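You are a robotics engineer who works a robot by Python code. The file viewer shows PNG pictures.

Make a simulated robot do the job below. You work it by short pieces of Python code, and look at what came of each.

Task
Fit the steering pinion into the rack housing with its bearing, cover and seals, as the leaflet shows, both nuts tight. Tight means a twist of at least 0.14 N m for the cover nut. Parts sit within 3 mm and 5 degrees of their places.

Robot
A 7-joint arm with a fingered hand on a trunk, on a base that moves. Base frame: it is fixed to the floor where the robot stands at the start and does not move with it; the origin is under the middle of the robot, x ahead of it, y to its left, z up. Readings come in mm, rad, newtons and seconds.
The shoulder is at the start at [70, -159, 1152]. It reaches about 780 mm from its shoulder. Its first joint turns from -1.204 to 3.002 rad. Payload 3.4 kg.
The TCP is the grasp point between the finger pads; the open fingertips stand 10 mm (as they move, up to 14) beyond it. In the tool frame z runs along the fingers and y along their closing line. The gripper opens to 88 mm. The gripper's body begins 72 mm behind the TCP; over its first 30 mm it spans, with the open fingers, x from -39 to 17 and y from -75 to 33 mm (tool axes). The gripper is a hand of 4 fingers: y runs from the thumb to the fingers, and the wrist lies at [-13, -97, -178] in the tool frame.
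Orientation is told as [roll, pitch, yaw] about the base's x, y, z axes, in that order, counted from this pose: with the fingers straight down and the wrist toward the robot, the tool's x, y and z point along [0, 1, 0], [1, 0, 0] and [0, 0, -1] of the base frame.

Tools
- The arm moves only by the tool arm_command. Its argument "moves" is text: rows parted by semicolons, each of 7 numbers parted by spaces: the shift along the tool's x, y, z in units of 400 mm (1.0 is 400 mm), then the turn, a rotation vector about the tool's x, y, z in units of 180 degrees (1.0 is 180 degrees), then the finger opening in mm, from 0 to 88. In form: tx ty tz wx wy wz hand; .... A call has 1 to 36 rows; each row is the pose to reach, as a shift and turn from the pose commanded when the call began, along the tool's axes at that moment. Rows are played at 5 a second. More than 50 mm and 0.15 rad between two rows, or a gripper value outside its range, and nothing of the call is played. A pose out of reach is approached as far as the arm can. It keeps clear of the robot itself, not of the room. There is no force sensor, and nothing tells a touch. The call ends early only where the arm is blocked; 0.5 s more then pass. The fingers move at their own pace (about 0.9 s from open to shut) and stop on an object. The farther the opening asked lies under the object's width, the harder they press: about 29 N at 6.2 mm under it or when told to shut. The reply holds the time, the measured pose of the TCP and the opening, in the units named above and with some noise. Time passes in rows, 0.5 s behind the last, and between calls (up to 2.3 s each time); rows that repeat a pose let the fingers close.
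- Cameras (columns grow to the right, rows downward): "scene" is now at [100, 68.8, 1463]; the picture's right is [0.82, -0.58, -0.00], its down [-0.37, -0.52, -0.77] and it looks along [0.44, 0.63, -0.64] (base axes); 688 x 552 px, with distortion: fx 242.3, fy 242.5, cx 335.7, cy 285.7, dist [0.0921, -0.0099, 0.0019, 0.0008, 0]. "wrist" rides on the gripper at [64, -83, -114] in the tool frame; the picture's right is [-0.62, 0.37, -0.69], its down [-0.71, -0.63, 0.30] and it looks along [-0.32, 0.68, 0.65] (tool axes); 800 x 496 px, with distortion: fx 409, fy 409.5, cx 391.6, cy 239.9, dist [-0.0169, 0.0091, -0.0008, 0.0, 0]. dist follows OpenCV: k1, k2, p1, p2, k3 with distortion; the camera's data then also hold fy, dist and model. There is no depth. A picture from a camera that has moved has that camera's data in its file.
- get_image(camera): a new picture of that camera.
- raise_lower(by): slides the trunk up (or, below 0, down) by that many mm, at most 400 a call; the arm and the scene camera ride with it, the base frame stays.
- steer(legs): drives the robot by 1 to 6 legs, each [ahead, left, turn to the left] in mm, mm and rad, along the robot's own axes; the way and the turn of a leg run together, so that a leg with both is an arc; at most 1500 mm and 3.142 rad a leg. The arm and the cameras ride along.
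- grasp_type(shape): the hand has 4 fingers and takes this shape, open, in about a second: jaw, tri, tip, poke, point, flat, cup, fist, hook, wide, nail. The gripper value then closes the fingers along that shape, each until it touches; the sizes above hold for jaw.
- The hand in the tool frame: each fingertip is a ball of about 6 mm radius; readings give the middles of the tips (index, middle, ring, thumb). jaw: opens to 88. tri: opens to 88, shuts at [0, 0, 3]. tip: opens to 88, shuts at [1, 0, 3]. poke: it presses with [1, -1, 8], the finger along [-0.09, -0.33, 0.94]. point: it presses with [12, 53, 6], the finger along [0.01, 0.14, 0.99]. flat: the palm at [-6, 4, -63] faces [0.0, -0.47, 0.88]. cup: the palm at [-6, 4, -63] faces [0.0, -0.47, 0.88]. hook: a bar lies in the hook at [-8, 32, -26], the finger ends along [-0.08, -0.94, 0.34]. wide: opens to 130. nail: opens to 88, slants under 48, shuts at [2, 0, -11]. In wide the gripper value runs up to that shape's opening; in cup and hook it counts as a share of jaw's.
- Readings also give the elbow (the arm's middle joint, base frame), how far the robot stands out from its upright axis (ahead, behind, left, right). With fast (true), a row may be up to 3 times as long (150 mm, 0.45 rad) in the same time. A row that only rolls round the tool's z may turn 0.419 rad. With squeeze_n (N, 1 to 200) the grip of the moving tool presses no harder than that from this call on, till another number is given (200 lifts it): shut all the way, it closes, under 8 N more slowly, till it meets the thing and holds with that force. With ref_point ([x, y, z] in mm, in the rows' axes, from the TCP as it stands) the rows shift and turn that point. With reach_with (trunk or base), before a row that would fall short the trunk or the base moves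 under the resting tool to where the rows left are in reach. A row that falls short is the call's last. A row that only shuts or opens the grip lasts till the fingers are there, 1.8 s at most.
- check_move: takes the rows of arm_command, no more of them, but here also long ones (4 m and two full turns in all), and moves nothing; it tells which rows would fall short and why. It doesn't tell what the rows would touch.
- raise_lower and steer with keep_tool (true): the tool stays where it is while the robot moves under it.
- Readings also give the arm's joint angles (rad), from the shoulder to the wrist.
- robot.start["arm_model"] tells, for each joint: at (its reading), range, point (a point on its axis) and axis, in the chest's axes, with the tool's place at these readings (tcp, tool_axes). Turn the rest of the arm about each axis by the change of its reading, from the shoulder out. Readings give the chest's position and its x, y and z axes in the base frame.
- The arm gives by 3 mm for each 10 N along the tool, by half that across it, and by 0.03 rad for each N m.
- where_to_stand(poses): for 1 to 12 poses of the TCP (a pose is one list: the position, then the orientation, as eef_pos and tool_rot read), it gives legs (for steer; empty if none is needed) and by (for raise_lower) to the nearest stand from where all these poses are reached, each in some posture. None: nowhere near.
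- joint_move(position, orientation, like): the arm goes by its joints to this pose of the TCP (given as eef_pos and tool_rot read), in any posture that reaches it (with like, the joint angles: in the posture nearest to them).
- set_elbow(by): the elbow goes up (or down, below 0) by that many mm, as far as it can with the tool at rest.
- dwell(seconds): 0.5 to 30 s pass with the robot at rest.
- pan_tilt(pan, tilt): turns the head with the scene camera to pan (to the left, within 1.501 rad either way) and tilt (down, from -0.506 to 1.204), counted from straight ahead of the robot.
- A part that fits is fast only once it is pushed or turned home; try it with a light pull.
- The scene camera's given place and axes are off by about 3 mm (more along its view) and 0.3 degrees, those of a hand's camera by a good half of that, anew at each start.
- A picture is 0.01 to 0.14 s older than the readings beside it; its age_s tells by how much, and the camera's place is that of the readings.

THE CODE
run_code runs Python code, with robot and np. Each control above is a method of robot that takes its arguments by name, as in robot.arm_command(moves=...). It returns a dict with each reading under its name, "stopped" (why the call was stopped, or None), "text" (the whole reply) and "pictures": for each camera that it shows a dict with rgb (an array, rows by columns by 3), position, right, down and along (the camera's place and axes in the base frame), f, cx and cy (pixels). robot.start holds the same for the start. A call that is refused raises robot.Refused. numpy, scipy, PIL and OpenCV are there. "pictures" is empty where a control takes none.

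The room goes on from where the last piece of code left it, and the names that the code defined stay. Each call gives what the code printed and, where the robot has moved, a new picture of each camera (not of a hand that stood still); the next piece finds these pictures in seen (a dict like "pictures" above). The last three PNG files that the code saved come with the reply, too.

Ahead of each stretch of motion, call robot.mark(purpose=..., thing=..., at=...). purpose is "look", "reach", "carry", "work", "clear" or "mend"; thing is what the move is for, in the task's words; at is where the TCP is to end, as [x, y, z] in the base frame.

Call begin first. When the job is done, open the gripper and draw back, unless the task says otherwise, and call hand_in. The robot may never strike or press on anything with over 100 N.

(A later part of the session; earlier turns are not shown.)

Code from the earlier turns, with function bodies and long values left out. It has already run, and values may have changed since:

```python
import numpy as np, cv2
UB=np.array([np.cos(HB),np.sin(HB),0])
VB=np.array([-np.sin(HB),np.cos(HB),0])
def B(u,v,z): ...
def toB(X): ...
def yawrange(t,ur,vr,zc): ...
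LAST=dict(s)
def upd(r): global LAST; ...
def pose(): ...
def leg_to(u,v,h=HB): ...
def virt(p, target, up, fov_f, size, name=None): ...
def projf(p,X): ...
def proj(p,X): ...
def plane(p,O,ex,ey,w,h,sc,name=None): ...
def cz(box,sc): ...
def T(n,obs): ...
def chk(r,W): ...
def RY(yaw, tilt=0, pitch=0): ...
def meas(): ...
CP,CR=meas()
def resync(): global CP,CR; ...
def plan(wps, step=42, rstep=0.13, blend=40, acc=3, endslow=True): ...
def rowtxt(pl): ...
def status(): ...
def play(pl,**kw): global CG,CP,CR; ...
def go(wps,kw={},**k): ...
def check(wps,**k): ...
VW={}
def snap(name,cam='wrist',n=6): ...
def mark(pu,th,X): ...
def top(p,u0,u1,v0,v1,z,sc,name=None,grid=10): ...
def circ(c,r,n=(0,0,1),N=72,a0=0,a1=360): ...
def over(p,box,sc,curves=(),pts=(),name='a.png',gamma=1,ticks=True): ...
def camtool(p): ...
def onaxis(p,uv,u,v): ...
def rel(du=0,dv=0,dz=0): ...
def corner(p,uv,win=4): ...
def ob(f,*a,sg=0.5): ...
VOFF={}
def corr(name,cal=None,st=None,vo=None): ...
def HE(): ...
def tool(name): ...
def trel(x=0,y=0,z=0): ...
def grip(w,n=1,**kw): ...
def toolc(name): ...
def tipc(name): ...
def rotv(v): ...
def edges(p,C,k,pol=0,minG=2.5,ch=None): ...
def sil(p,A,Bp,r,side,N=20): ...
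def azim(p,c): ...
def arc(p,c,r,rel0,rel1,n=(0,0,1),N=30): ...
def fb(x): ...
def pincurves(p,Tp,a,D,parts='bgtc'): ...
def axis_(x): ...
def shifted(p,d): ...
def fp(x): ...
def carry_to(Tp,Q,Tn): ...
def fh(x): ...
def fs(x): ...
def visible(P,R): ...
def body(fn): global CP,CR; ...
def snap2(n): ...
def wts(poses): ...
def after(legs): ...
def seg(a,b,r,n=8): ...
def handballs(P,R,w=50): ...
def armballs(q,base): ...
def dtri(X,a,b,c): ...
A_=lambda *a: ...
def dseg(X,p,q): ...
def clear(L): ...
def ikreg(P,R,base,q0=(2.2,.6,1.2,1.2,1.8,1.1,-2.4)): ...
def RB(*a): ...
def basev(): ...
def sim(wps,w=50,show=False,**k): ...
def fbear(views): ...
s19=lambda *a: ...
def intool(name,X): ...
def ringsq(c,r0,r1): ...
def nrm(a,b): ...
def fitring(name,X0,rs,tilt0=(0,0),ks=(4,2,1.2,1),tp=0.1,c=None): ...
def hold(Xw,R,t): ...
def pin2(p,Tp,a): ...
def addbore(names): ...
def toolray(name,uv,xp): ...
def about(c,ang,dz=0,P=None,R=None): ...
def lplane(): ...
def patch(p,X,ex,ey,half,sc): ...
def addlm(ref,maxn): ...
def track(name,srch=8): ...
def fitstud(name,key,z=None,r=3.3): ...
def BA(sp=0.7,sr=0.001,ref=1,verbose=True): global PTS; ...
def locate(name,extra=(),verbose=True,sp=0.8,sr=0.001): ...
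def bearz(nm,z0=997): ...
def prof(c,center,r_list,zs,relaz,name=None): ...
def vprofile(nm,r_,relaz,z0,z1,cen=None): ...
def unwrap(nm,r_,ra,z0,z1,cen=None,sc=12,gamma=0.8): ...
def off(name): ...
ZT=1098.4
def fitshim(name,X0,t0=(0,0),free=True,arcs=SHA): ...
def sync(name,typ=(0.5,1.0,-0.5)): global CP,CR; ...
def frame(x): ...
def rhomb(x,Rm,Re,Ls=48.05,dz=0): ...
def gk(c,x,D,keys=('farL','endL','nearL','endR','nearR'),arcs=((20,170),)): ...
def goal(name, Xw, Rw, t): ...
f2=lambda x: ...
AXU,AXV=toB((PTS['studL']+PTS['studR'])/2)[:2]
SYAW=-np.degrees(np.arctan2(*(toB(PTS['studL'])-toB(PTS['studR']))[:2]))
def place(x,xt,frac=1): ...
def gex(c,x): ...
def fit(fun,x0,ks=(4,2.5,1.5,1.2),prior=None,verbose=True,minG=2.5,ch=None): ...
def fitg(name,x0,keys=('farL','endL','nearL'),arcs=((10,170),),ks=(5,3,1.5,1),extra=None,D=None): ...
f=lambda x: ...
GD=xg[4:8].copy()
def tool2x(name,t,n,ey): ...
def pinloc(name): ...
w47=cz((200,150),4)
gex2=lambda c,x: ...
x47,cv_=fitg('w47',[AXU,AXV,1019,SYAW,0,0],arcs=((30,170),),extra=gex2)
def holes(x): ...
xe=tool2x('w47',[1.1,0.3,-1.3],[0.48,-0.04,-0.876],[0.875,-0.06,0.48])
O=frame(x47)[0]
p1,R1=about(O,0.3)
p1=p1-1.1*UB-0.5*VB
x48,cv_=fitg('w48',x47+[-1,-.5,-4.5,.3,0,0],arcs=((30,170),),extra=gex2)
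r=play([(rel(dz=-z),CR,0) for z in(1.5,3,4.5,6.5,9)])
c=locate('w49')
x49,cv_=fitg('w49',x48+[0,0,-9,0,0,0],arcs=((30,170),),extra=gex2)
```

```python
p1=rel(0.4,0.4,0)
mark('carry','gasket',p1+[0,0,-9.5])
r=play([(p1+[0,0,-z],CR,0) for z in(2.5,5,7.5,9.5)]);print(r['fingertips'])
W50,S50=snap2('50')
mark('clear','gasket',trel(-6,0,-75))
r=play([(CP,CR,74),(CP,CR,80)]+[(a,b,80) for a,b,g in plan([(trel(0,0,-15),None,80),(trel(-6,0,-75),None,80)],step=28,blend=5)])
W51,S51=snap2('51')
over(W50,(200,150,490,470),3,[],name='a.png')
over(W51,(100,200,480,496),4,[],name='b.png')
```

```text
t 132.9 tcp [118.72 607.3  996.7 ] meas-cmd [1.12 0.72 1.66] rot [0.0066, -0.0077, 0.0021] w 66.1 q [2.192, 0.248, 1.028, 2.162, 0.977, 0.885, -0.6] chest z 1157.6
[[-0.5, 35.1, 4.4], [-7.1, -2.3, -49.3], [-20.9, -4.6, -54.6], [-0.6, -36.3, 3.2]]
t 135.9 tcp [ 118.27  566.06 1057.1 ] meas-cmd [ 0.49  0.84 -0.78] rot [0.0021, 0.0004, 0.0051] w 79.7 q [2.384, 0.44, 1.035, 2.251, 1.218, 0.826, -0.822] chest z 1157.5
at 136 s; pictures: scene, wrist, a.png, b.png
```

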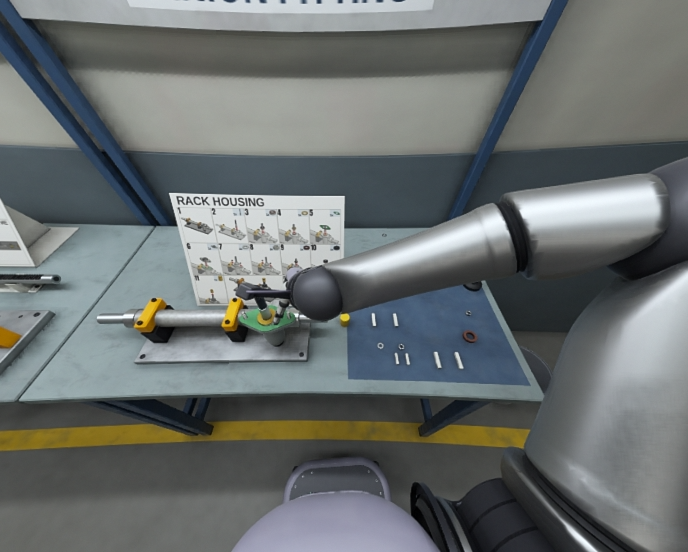

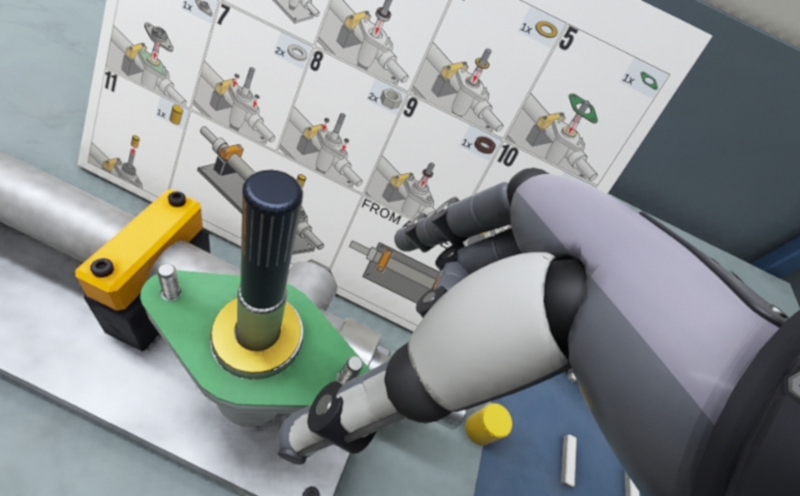

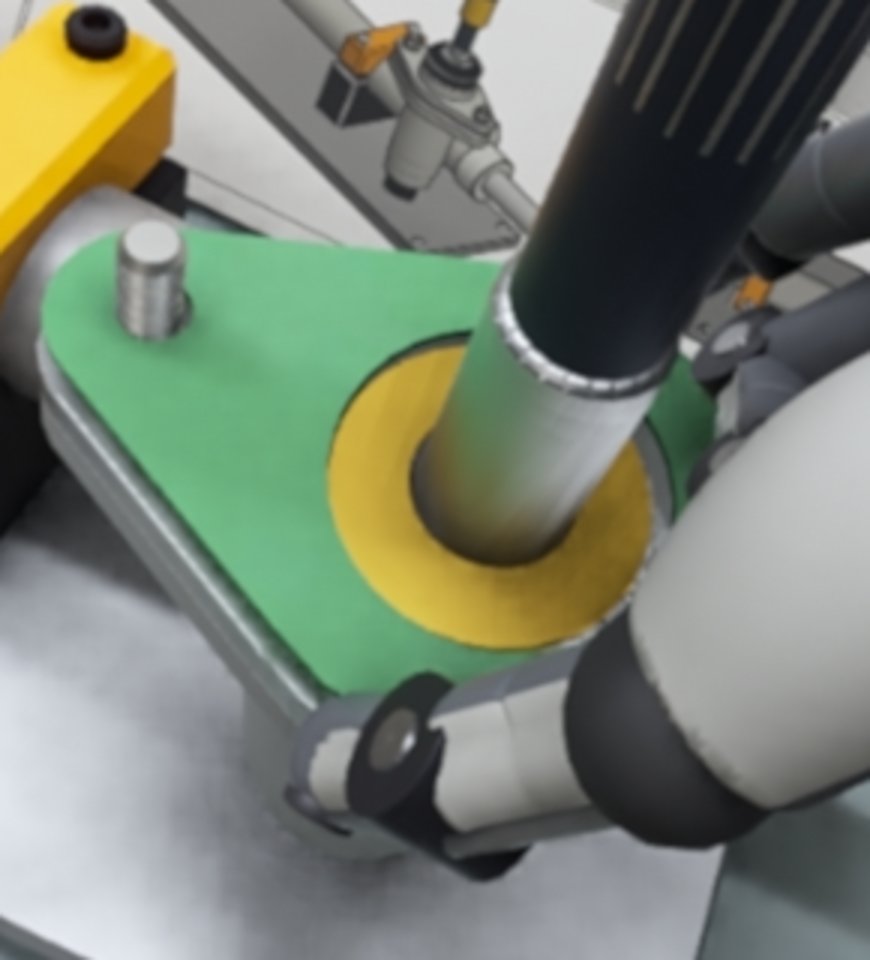

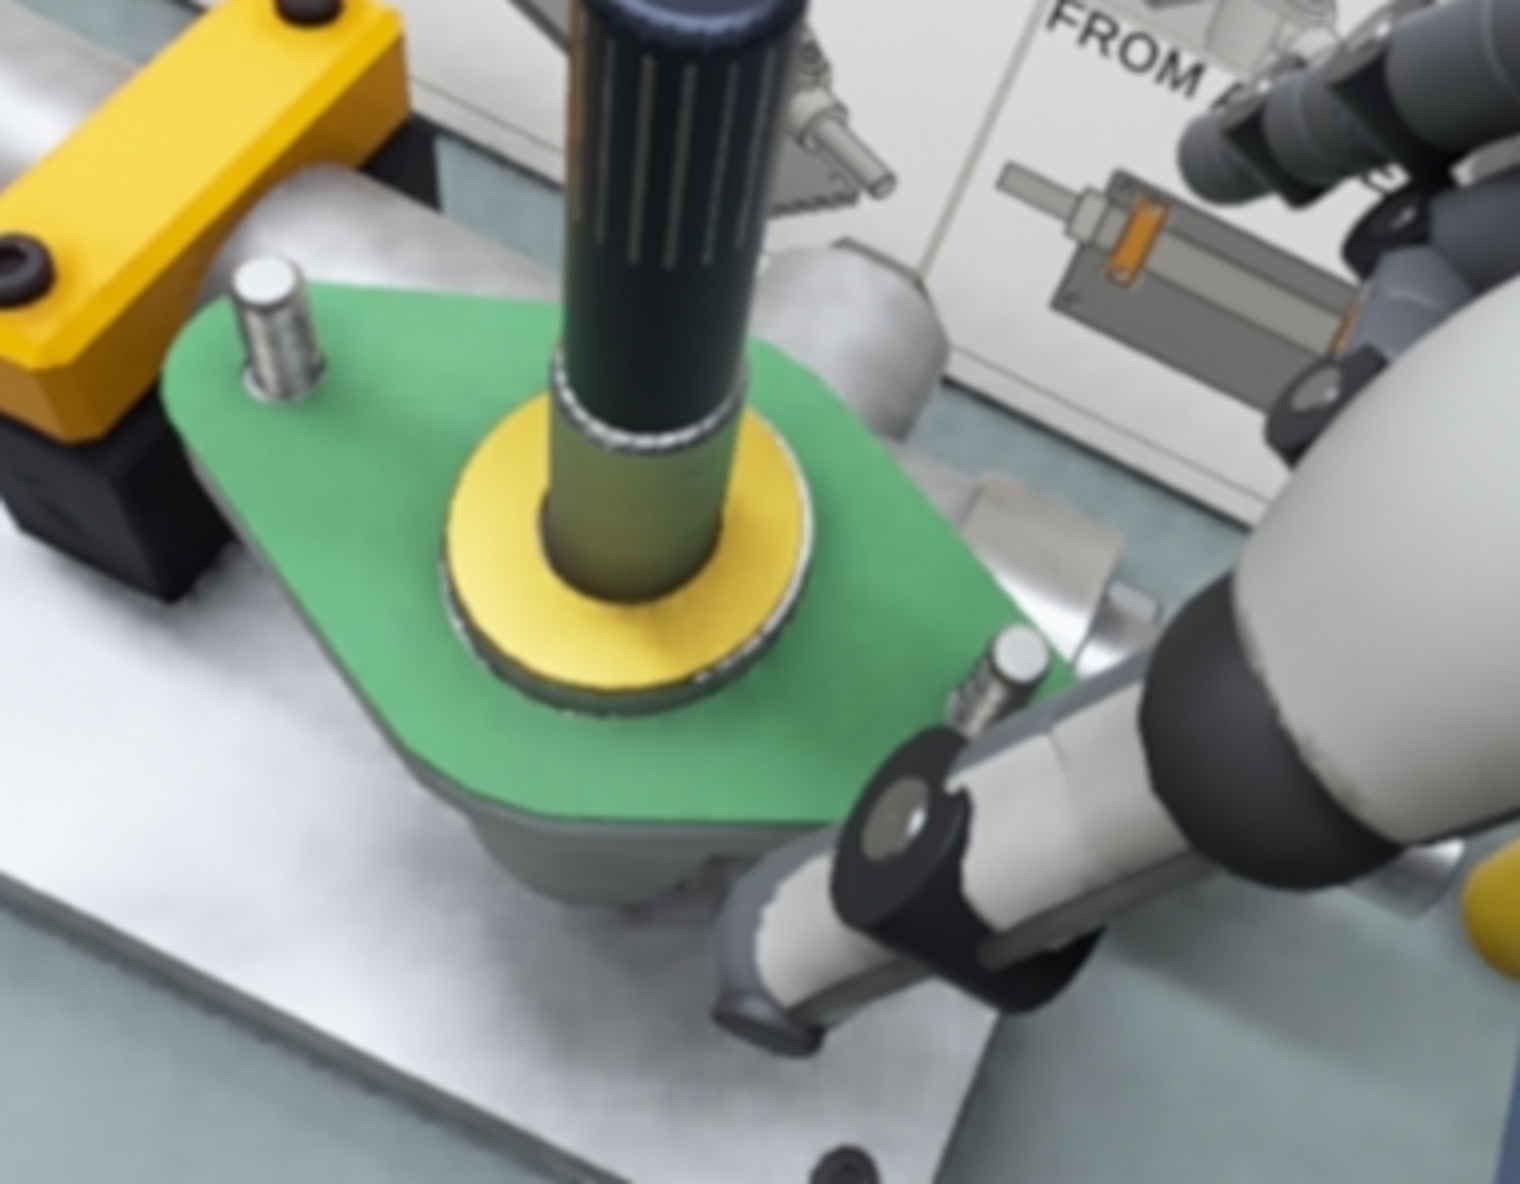

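```python
import inspect
status()
snap2('52')
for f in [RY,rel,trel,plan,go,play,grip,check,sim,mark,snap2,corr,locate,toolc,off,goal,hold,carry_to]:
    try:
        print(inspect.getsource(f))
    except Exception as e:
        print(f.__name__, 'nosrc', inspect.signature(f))
print(PTS)
```

```text
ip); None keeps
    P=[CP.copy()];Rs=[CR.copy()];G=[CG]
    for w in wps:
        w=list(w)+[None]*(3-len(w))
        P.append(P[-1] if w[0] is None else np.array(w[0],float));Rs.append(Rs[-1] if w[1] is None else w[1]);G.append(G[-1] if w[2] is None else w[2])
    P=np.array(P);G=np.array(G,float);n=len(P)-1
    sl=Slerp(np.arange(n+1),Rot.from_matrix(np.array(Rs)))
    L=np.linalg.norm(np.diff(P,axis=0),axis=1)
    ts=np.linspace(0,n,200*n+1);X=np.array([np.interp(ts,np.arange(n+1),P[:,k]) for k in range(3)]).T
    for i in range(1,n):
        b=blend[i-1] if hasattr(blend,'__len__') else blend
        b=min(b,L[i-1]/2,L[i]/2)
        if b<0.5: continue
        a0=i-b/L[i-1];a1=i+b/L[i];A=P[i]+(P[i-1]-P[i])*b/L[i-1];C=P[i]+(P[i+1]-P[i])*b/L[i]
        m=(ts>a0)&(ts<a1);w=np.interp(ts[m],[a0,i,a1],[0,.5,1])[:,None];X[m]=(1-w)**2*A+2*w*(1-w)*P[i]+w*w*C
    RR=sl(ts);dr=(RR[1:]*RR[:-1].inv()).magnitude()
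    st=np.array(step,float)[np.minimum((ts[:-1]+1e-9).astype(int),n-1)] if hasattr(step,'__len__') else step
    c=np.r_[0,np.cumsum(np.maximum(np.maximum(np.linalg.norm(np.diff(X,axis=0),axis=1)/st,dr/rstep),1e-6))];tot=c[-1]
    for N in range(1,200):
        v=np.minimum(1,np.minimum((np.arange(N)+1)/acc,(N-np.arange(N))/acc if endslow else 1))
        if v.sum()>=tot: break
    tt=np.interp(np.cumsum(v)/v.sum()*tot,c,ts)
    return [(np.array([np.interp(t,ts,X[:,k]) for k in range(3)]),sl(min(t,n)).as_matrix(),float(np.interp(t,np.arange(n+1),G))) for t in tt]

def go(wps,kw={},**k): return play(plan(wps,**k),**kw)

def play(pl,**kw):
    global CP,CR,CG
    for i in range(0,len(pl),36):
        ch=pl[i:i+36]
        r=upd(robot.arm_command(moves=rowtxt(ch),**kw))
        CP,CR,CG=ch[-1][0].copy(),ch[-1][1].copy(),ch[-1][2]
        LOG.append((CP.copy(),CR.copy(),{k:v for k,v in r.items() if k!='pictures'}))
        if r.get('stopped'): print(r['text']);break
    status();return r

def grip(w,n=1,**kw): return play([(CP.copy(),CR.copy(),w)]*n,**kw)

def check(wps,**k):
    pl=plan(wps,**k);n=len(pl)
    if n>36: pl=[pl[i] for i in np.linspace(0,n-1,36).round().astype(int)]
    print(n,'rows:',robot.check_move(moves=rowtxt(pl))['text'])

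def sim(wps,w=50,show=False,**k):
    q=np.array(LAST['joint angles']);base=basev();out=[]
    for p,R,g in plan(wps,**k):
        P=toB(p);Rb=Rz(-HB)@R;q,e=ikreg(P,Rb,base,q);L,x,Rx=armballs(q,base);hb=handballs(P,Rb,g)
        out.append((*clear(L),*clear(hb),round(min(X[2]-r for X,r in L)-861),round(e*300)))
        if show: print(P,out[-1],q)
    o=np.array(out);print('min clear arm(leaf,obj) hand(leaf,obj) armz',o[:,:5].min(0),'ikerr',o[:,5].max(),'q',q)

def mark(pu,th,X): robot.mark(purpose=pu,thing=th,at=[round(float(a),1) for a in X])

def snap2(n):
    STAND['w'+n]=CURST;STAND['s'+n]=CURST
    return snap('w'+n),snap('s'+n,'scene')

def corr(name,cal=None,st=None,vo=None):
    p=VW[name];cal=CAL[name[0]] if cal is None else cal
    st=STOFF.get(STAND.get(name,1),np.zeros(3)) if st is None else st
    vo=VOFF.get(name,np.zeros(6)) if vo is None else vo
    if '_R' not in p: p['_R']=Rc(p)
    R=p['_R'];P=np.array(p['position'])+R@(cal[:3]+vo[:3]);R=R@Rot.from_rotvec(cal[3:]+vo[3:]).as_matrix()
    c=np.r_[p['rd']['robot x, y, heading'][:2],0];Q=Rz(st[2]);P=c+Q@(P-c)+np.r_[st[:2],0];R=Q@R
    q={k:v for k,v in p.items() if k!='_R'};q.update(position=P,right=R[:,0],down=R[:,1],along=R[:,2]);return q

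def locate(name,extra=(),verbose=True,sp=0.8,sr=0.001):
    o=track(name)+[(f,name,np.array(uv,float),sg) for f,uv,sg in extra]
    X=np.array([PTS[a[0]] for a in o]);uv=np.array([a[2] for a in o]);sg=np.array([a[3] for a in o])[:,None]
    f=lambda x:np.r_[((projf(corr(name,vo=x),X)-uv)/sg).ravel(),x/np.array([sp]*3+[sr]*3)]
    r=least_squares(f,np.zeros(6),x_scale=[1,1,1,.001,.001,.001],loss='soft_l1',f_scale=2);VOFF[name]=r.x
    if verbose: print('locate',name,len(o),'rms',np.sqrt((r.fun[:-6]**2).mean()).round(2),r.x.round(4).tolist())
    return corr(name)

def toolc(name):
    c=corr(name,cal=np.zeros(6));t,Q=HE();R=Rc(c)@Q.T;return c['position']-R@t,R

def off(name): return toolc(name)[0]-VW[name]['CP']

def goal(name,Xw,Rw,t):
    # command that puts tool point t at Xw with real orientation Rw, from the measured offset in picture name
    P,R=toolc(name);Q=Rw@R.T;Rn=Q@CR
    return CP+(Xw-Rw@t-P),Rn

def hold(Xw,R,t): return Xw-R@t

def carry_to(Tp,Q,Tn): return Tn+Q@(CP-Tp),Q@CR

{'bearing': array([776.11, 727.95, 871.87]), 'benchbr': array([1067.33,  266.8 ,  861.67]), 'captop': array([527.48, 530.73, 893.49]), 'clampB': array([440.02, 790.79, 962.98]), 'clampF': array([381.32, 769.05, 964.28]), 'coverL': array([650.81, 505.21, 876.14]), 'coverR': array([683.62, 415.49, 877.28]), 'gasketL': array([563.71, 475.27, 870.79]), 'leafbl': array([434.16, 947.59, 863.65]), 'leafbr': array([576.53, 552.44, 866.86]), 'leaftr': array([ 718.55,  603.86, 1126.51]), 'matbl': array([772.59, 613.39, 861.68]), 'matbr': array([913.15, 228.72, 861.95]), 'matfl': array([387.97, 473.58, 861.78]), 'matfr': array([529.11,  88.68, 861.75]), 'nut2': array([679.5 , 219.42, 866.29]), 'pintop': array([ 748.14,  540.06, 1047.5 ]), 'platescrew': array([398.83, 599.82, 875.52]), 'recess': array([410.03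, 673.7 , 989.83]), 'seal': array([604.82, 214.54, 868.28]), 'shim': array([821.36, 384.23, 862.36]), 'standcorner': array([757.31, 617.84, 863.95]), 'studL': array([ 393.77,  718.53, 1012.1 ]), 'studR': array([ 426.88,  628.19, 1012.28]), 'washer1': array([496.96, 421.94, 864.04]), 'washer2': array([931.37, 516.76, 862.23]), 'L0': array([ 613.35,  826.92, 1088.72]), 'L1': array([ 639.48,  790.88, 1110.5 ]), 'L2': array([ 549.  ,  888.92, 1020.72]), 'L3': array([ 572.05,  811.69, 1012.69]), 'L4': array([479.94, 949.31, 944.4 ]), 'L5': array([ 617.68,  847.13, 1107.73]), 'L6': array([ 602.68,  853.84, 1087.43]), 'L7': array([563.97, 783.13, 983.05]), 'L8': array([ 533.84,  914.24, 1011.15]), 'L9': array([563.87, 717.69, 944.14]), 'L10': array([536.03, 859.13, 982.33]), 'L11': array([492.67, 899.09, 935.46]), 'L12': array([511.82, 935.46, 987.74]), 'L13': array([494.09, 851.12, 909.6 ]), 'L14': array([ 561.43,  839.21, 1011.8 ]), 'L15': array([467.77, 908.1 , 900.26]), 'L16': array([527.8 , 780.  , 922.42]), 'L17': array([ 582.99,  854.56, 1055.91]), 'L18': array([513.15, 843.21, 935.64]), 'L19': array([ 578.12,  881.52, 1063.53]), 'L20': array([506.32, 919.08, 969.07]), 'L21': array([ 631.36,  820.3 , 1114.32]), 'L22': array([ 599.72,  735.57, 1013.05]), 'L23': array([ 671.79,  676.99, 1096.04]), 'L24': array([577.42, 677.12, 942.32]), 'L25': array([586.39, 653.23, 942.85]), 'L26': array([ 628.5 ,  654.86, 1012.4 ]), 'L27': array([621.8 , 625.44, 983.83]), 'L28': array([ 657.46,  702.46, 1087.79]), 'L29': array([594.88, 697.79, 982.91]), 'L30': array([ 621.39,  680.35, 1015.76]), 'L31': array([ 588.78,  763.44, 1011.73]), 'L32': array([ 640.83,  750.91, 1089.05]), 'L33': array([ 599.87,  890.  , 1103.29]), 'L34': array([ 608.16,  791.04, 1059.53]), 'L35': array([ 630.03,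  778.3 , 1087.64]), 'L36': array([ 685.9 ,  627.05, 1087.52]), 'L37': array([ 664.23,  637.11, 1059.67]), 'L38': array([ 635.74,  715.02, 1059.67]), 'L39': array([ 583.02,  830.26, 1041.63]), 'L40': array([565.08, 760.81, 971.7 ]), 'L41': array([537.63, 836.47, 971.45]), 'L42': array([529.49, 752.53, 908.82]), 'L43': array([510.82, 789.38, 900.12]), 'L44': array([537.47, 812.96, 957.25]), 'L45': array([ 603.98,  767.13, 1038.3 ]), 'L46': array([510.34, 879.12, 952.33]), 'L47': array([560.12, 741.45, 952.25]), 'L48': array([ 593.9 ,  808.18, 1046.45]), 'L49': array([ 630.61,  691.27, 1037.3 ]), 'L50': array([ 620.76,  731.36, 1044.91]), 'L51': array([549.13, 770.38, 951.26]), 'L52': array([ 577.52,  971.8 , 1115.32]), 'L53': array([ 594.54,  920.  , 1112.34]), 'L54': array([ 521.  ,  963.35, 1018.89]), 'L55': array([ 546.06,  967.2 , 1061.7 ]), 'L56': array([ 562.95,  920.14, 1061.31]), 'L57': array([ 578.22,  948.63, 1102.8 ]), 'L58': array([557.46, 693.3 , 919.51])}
at 136 s; pictures: none, as the robot has not moved
```

```python
from PIL import Image
Image.fromarray(VW['s52']['rgb']).resize((1376,1104),Image.LANCZOS).save('a.png')
Image.fromarray(VW['w52']['rgb']).resize((1600,992),Image.LANCZOS).save('b.png')
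import os;print(os.getcwd(),[k for k in VW]);print(sorted(os.listdir('.')))
print(LAST['text'])
```

```text
/workdir/runs/start0 ['w1', 's1', 'w2', 's2', 'w3', 's3', 'w4', 's4', 'w0', 's0', 'w5', 'w6', 's6', 'w7', 'w8', 's8', 'w9', 'w10', 'w11', 's11', 'w12', 's12', 'w13', 's13', 'w14', 'w15', 'w16', 's16', 'w17', 's17', 'w18', 's18', 'w19', 's19', 'w20', 's20', 'w21', 's21', 'w22', 's22', 'w23', 's23', 'w24', 's24', 'w25', 's25', 'w26', 's26', 'w27', 's27', 'w28', 's28', 'w29', 's29', 'w30', 's30', 'w31', 's31', 'w32', 's32', 'w33', 's33', 'w34', 's34', 'w35', 's35', 'w36', 's36', 'w37', 's37', 'w38', 's38', 'w39', 's39', 'w40', 's40', 'w41', 's41', 'w42', 's42', 'w43', 's43', 'w44', 's44', 'w45', 's45', 'w46', 's46', 'w47', 's47', 'w48', 's48', 'w49', 's49', 'w50', 's50', 'w51', 's51', 'w52', 's52']
['.link', '.mark', '.new', '.shown', 'a.png', 'b.png', 'c.png', 'now.json', 'pics', 'printed.txt']
t: 135.9
eef_pos: [424.8, 633.2, 1057.1]
tool_rot: [0.503, 0.045, 0.298]
gripper_width: 79.7
shape: tip
fingertips: [[0.3, 45.8, 2.8], [-7.6, -3.7, -39.2], [-21.3, -6.4, -47.5], [-0.6, -46.0, 2.2]]
joint angles: [2.384, 0.44, 1.035, 2.251, 1.218, 0.826, -0.822]
elbow: [425.3, 255.3, 1339.0]
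joints allow a turn about the tool's z of: [5.411, -4.538]
trunk travel left (down, up): [-780.0, 60.0]
robot x, y, heading: [76.4, 386.3, 0.414]
stands out: [469.0, 258.0, 261.0, 326.0]
chest position: [80.1, 385.0, 1157.5]
chest axes: [[0.915, 0.4035, -0.0005], [-0.4035, 0.915, 0.0007], [0.0007, -0.0005, 1.0]]
head pan, tilt: [-0.049, 0.901]
at 136 s; pictures: a.png, b.png
```

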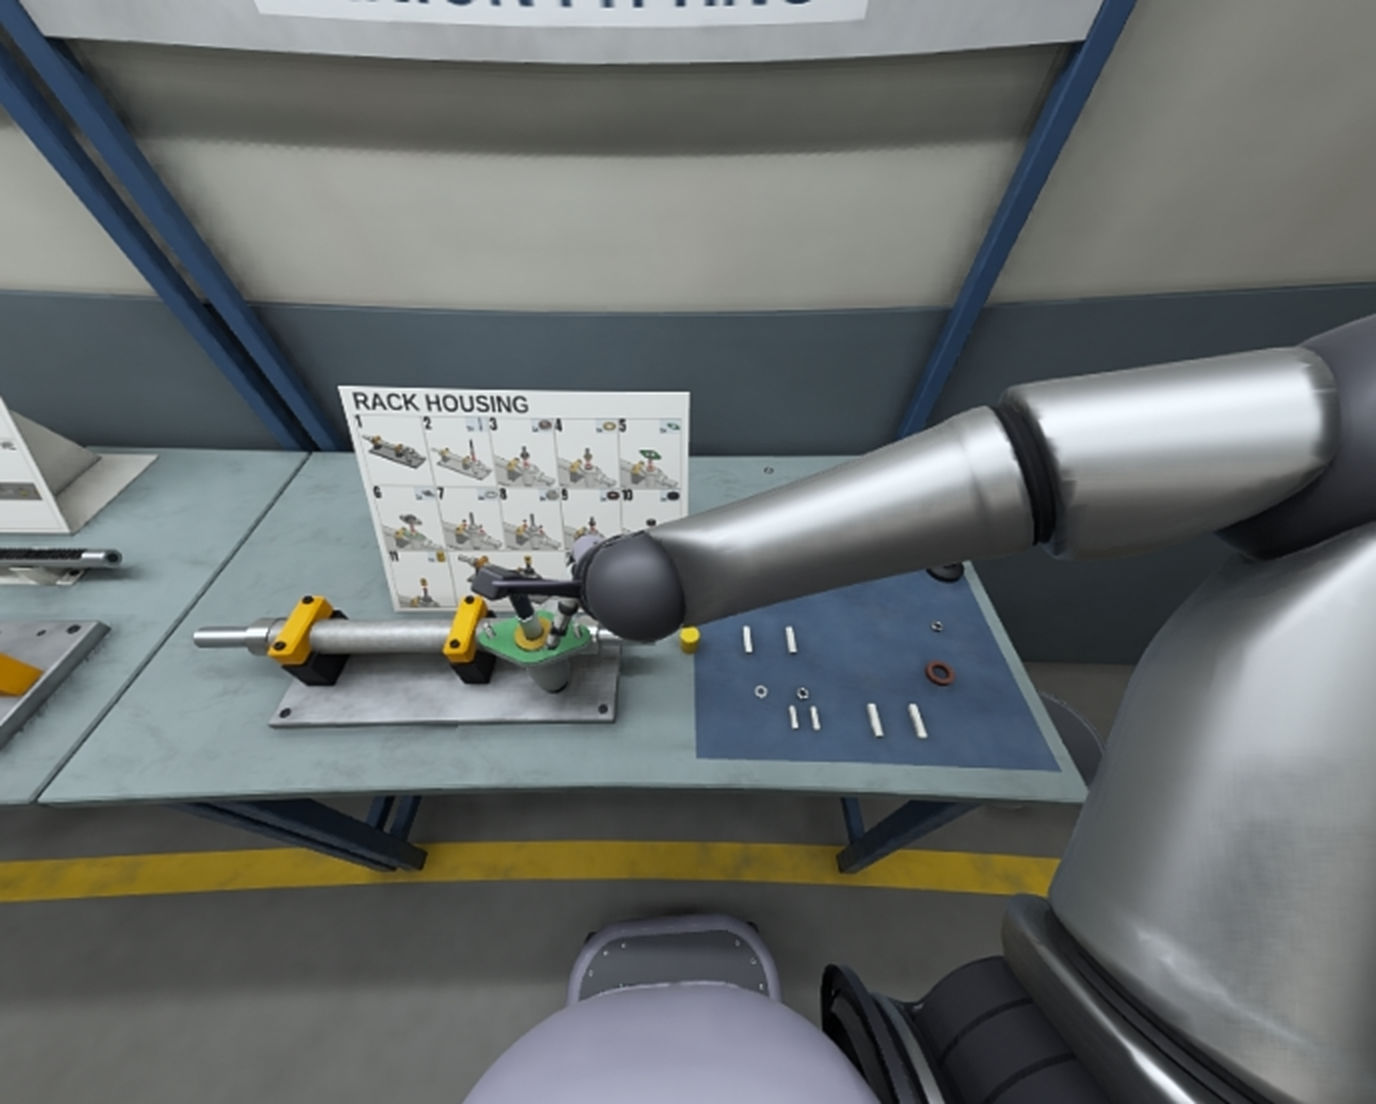

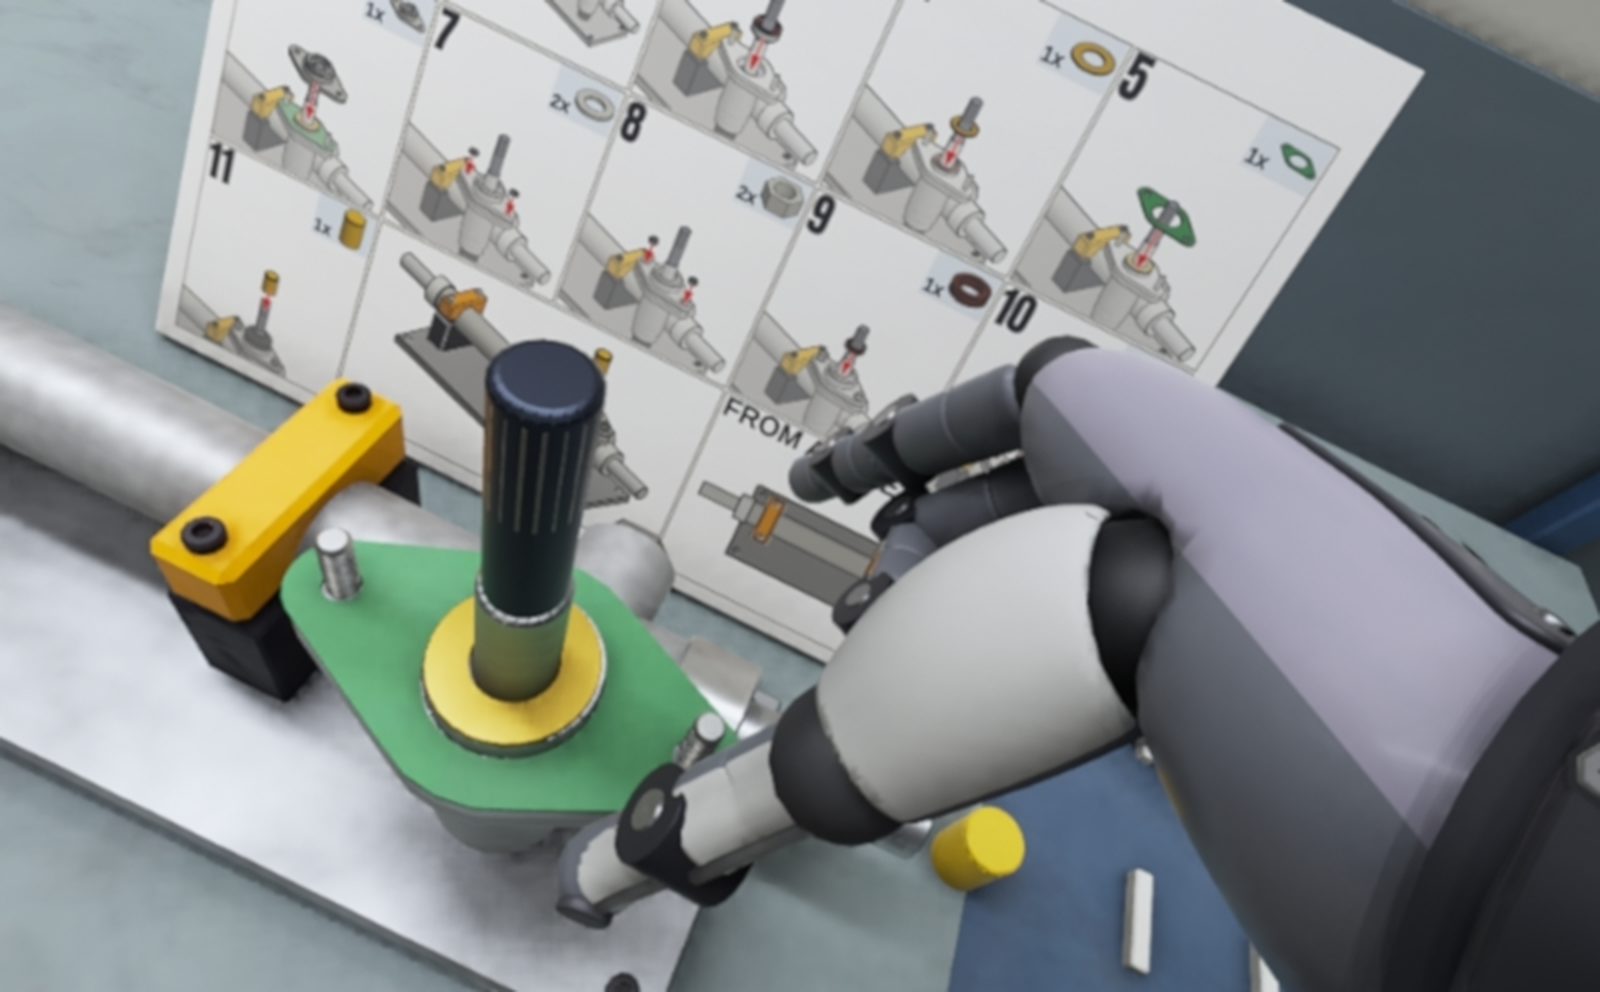

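```python
locate('w52')
x,cs=fitg('w52',[118.75,608.74,990.75,-0.33,0,0],keys=('farL','endL','nearL','near','farR'),arcs=())
print(GD)
over(corr('w52'),(120,230,400,440),5,cs,name='a.png')
Cc=B(285,319.5,880)
rows=[]
for k in VW:
    if k[0]!='w':continue
    c=corr(k);d=Cc-c['position'];
    if d@c['along']>0:
        uv=proj(c,Cc)[0]
        if 20<uv[0]<780 and 20<uv[1]<476: rows.append((k,round(np.linalg.norm(d)),uv.round()))
print(rows)
```

```text
locate w52 33 rms 0.28 [0.7478, -0.0575, 0.6376, -0.0006, 0.0003, 0.0009]
fit [118.99, 608.93, 990.21, 0.19, -1.43, -1.46] n [(18, 25), (19, 25), (25, 25), (15, 15), (22, 25), (13, 36)] med 0.13 sd [0.18, 0.22, 0.47, 0.14, 0.92, 0.59]
in tool [ 5.2   1.02 79.26] n [0.469, -0.055, -0.882] ey [0.88, -0.064, 0.472]
[33.12 13.12  4.18 21.46]
[('w1', 553, array([459., 464.])), ('w2', 403, array([313., 455.])), ('w11', 596, array([408., 443.])), ('w12', 559, array([458., 452.])), ('w13', 518, array([508., 450.])), ('w14', 514, array([513., 451.])), ('w15', 550, array([473., 454.])), ('w22', 533, array([488., 269.])), ('w23', 544, array([518., 248.])), ('w24', 505, array([533., 214.])), ('w25', 479, array([549., 185.])), ('w26', 481, array([516., 166.])), ('w27', 488, array([512., 174.])), ('w28', 484, array([513., 169.])), ('w29', 483, array([514., 169.])), ('w30', 522, array([459., 200.])), ('w37', 531, array([410., 236.])), ('w38', 531, array([492., 240.])), ('w39', 489, array([535., 204.])), ('w40', 516, array([480., 220.])), ('w41', 637, array([425., 199.])), ('w42', 240, array([414., 224.])), ('w43', 214, array([441., 165.])), ('w44', 215, array([439., 164.])), ('w45', 243, array([411., 220.])), ('w46', 540, array([594., 394.])), ('w47', 468, array([684., 372.])), ('w48', 466, array([689., 372.])), ('w49', 460, array([698.,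 368.])), ('w50', 456, array([704., 366.])), ('w51', 469, array([614., 369.])), ('w52', 468, array([613., 368.]))]
at 136 s; pictures: a.png
```

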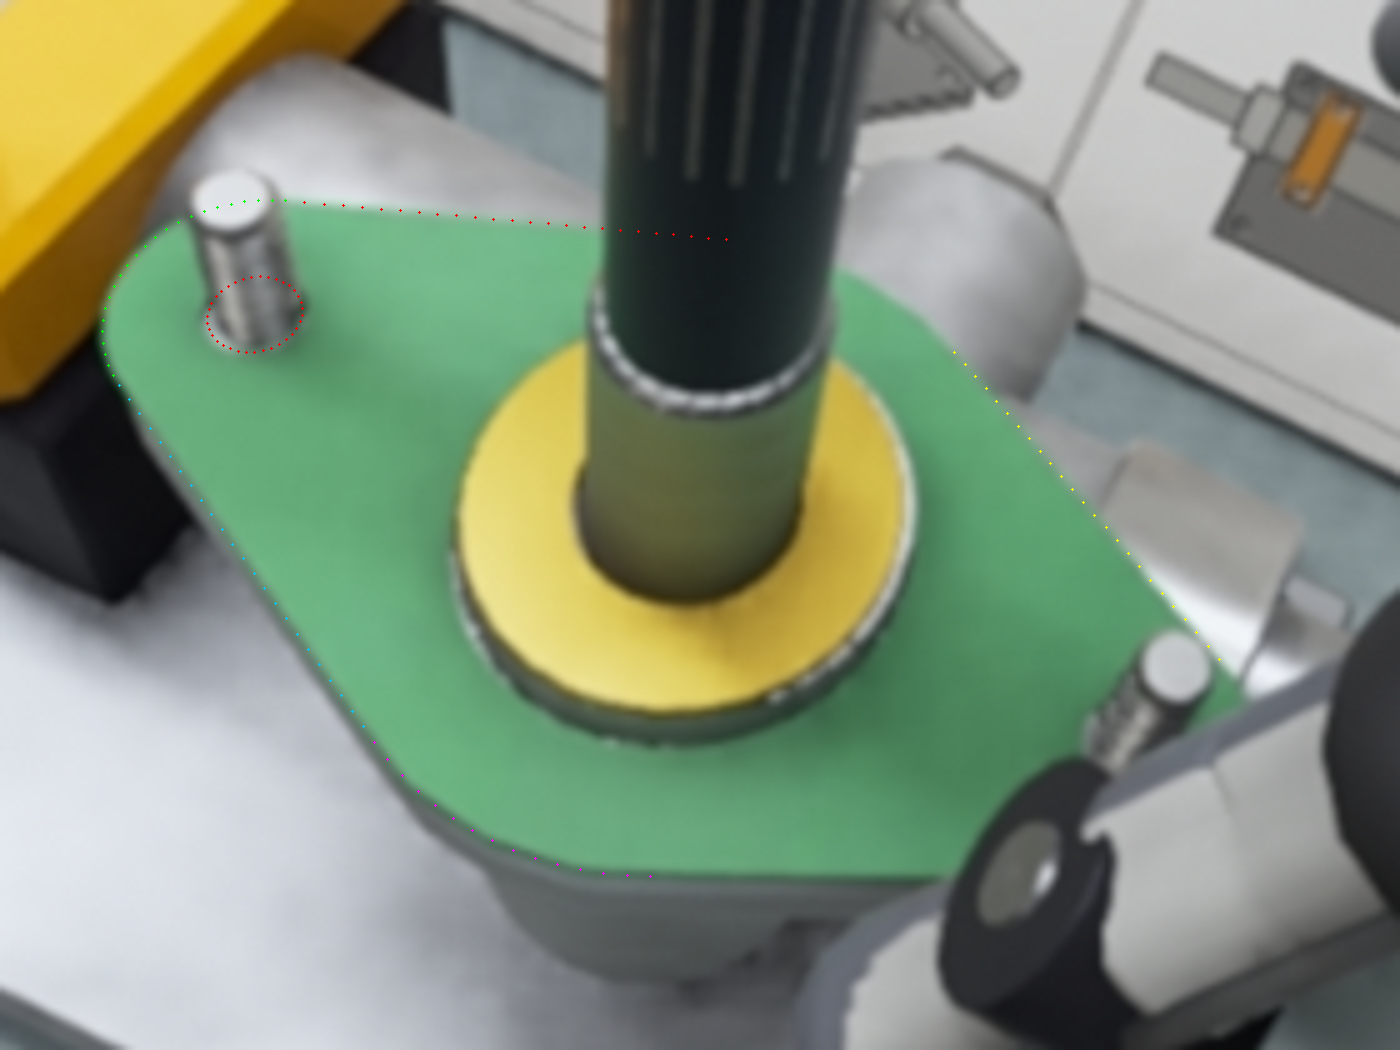

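```python
ims=[]
for k in ['w42','w43','w45','w2']:
    c=corr(k);uv=proj(c,Cc)[0];d=np.linalg.norm(Cc-c['position']);h=int(409*80/d)
    box=(int(uv[0]-h),int(uv[1]-h*0.7),int(uv[0]+h),int(uv[1]+h*0.7))
    im=over(c,box,800/(box[2]-box[0]),name=None);ims.append(cv2.resize(im,(800,560)));print(k,box,toB(c['position']))
Image.fromarray(np.vstack([np.hstack(ims[:2]),np.hstack(ims[2:])])).save('a.png')
```

```text
w42 (278, 128, 550, 318) [ 109.5   323.12 1043.4 ]
w43 (289, 58, 593, 270) [ 108.61  323.24 1001.34]
w45 (276, 125, 544, 313) [ 107.61  321.69 1046.54]
w2 (231, 398, 393, 511) [ 111.14  463.18 1213.74]
at 136 s; pictures: a.png
```

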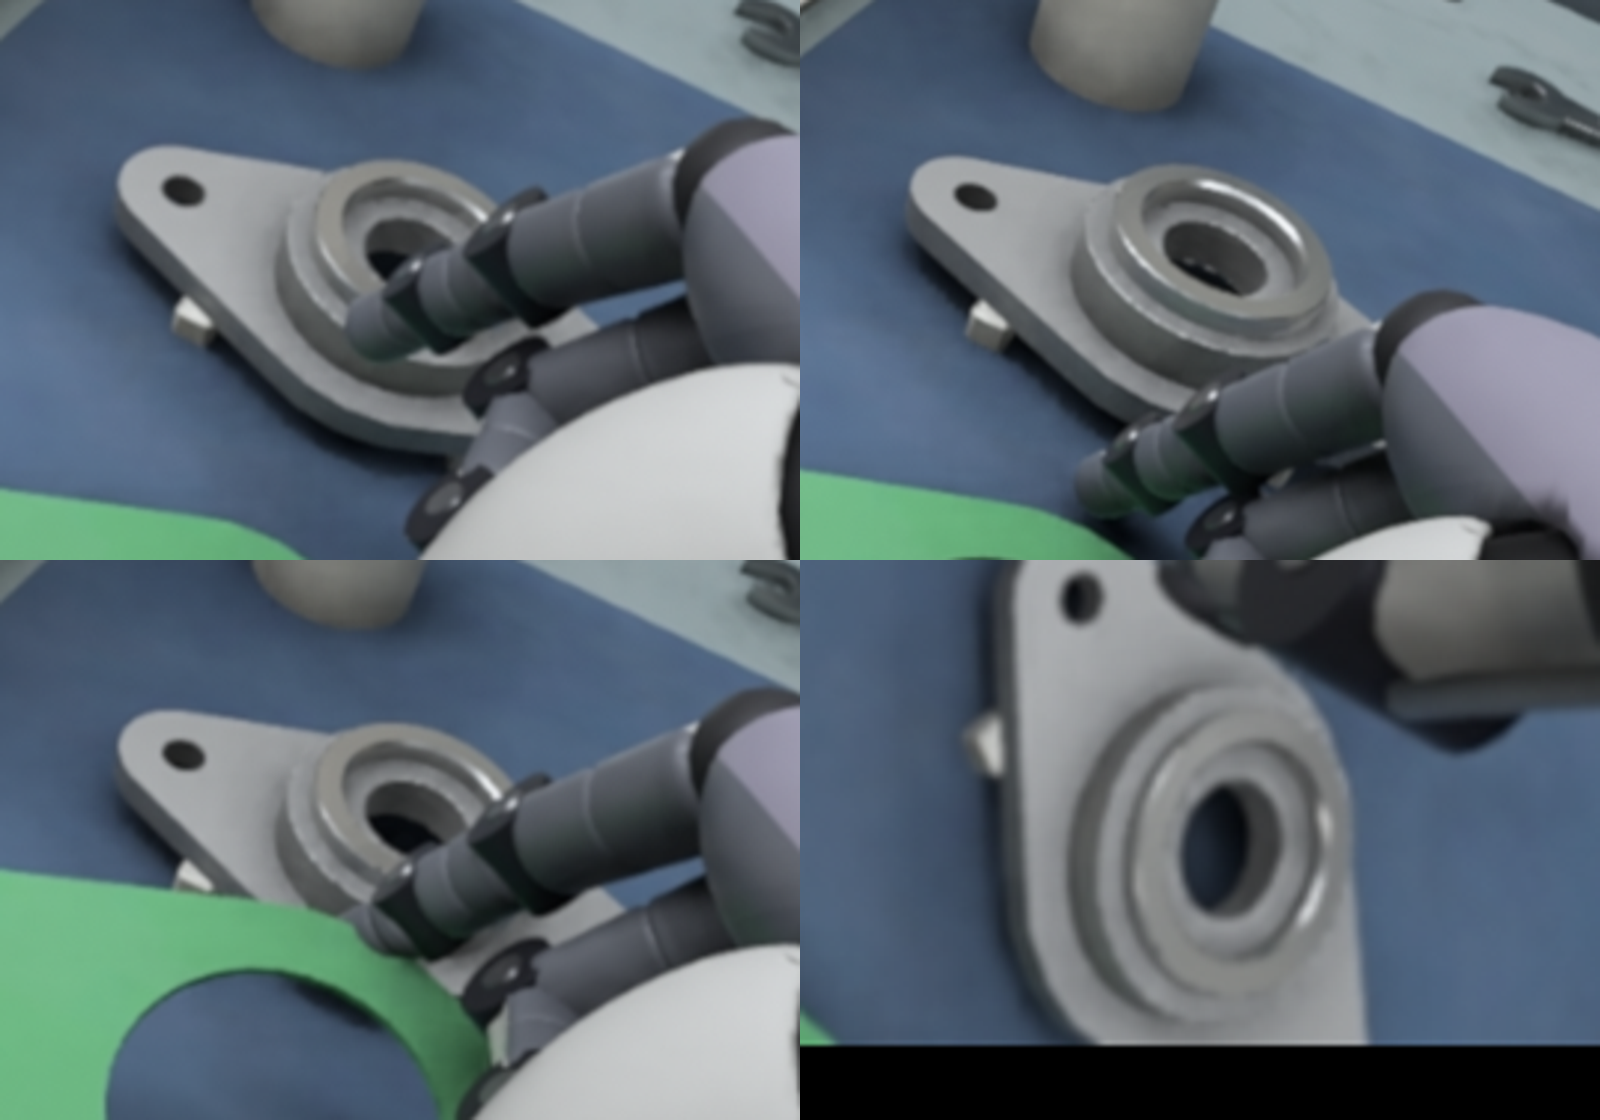

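```python
def cvc(c,x,D,keys=('farL','endL','nearL'),a1=(-90,10),a2=(-180,180),a3=(-180,180),a4=(-180,180),hole=(1,),a0=(-80,0)):
    Rm,Re,rh,r1,h1,r2,h2,r3,r4,h4=D
    O,ex,ey,n=frame(x);o=rhomb(x,Rm,Re);L=[(c,o[k],0) for k in keys]+[(c,o['hole'](s,rh),0) for s in hole]
    if a0: L.append((c,arc(c,O,r1,*a0,n),0))
    if a1: L.append((c,arc(c,O+n*h1,r1,*a1,n),0))
    if a2: L.append((c,arc(c,O+n*h2,r2,*a2,n,N=50),0))
    if a3: L.append((c,arc(c,O+n*h2,r3,*a3,n,N=50),0))
    if a4: L.append((c,arc(c,O+n*h4,r4,*a4,n,N=40),0))
    return L
CD=np.array([33,13,4.4,26,10,22,16,16.5,11,10])
xc=np.array([285,319.5,876.7,-0.3,0,0])
def showc(names,x,D,**k):
    ims=[]
    for n_ in names:
        c=corr(n_);O=B(*x[:3]);uv=proj(c,O)[0];d=np.linalg.norm(O-c['position']);h=int(409*65/d)
        box=(int(uv[0]-h*1.15),int(uv[1]-h*0.8),int(uv[0]+h*.85),int(uv[1]+h*0.6))
        im=over(c,box,800/(box[2]-box[0]),[q[1] for q in cvc(c,x,D,**k)],name=None);ims.append(cv2.resize(im,(800,560)))
    while len(ims)<4: ims.append(ims[0]*0)
    Image.fromarray(np.vstack([np.hstack(ims[:2]),np.hstack(ims[2:])])).save('a.png')
for k in ['w42','w43','w45','w2']: print(k,VOFF.get(k))
showc(['w42','w43','w45','w2'],xc,CD)
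```

```text
w42 [ 0.08  0.13  0.12 -0.   -0.    0.  ]
w43 None
w45 None
w2 [ 0.08 -0.18  0.55 -0.    0.    0.  ]
at 136 s; pictures: a.png
```

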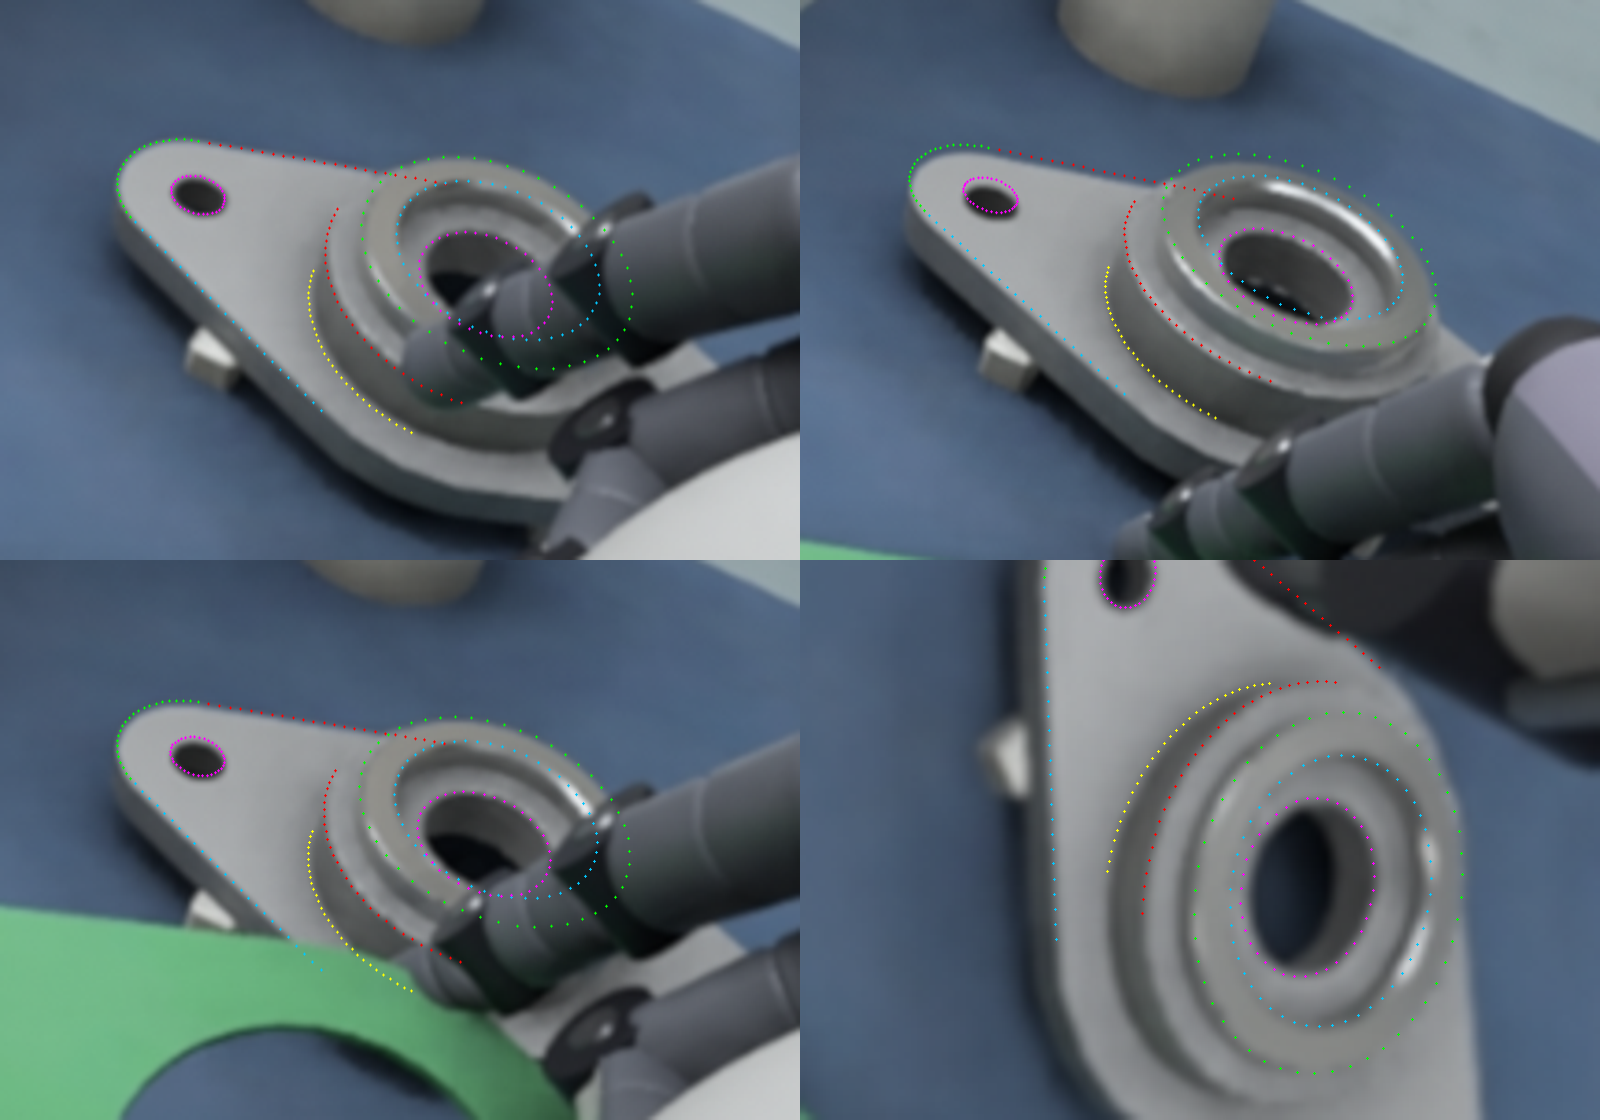

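```python
def fcv(y):
    x=np.r_[y[:4],0,0];D=y[4:14];L=[]
    c=corr('w42');L+=cvc(c,x,D,a1=(-100,-30),a2=(-200,-50),a3=(-180,-70),a4=(-190,-70),a0=(-75,15))
    x2=x.copy();x2[:3]+=y[14:17];c=corr('w43');L+=cvc(c,x2,D,a1=(-100,50),a2=(-260,50),a3=(-180,180),a4=(-280,-70),a0=(-75,10))
    x3=x.copy();x3[:3]+=y[17:20];c=corr('w2');L+=cvc(c,x3,D,keys=('nearL',),a1=(-90,70),a2=(-180,180),a3=(-180,180),a4=(-180,180),a0=(-70,70))
    return L
y0=np.r_[xc[:4],CD,0,0,-1,0,0,0]
y=fit(fcv,y0,ks=(2,1.5,1.2,1),prior=lambda y:y[14:20]*0.5)
CD=y[4:14].copy();xc=np.r_[y[:4],0,0]
showc(['w42','w45','w2'],xc,CD)
```

```text
fit [286.19, 319.25, 875.81, 0.46, 33.23, 13.15, 4.22, 25.91, 10.16, 22.27, 15.66, 16.97, 10.55, 10.69, 0.5, 0.01, -1.33, -0.75, -0.12, 0.49] n [(20, 25), (25, 25), (25, 25), (36, 36), (30, 30), (23, 30), (43, 50), (33, 50), (40, 40), (19, 25), (25, 25), (25, 25), (36, 36), (30, 30), (28, 30), (44, 50), (22, 50), (39, 40), (25, 25), (36, 36), (30, 30), (27, 30), (34, 50), (29, 50), (40, 40)] med 0.12 sd [0.27, 0.05, 0.26, 0.1, 0.08, 0.06, 0.03, 0.06, 0.07, 0.05, 0.07, 0.05, 0.05, 0.09, 0.27, 0.06, 0.23, 0.33, 0.21, 0.54]
at 136 s; pictures: a.png
```

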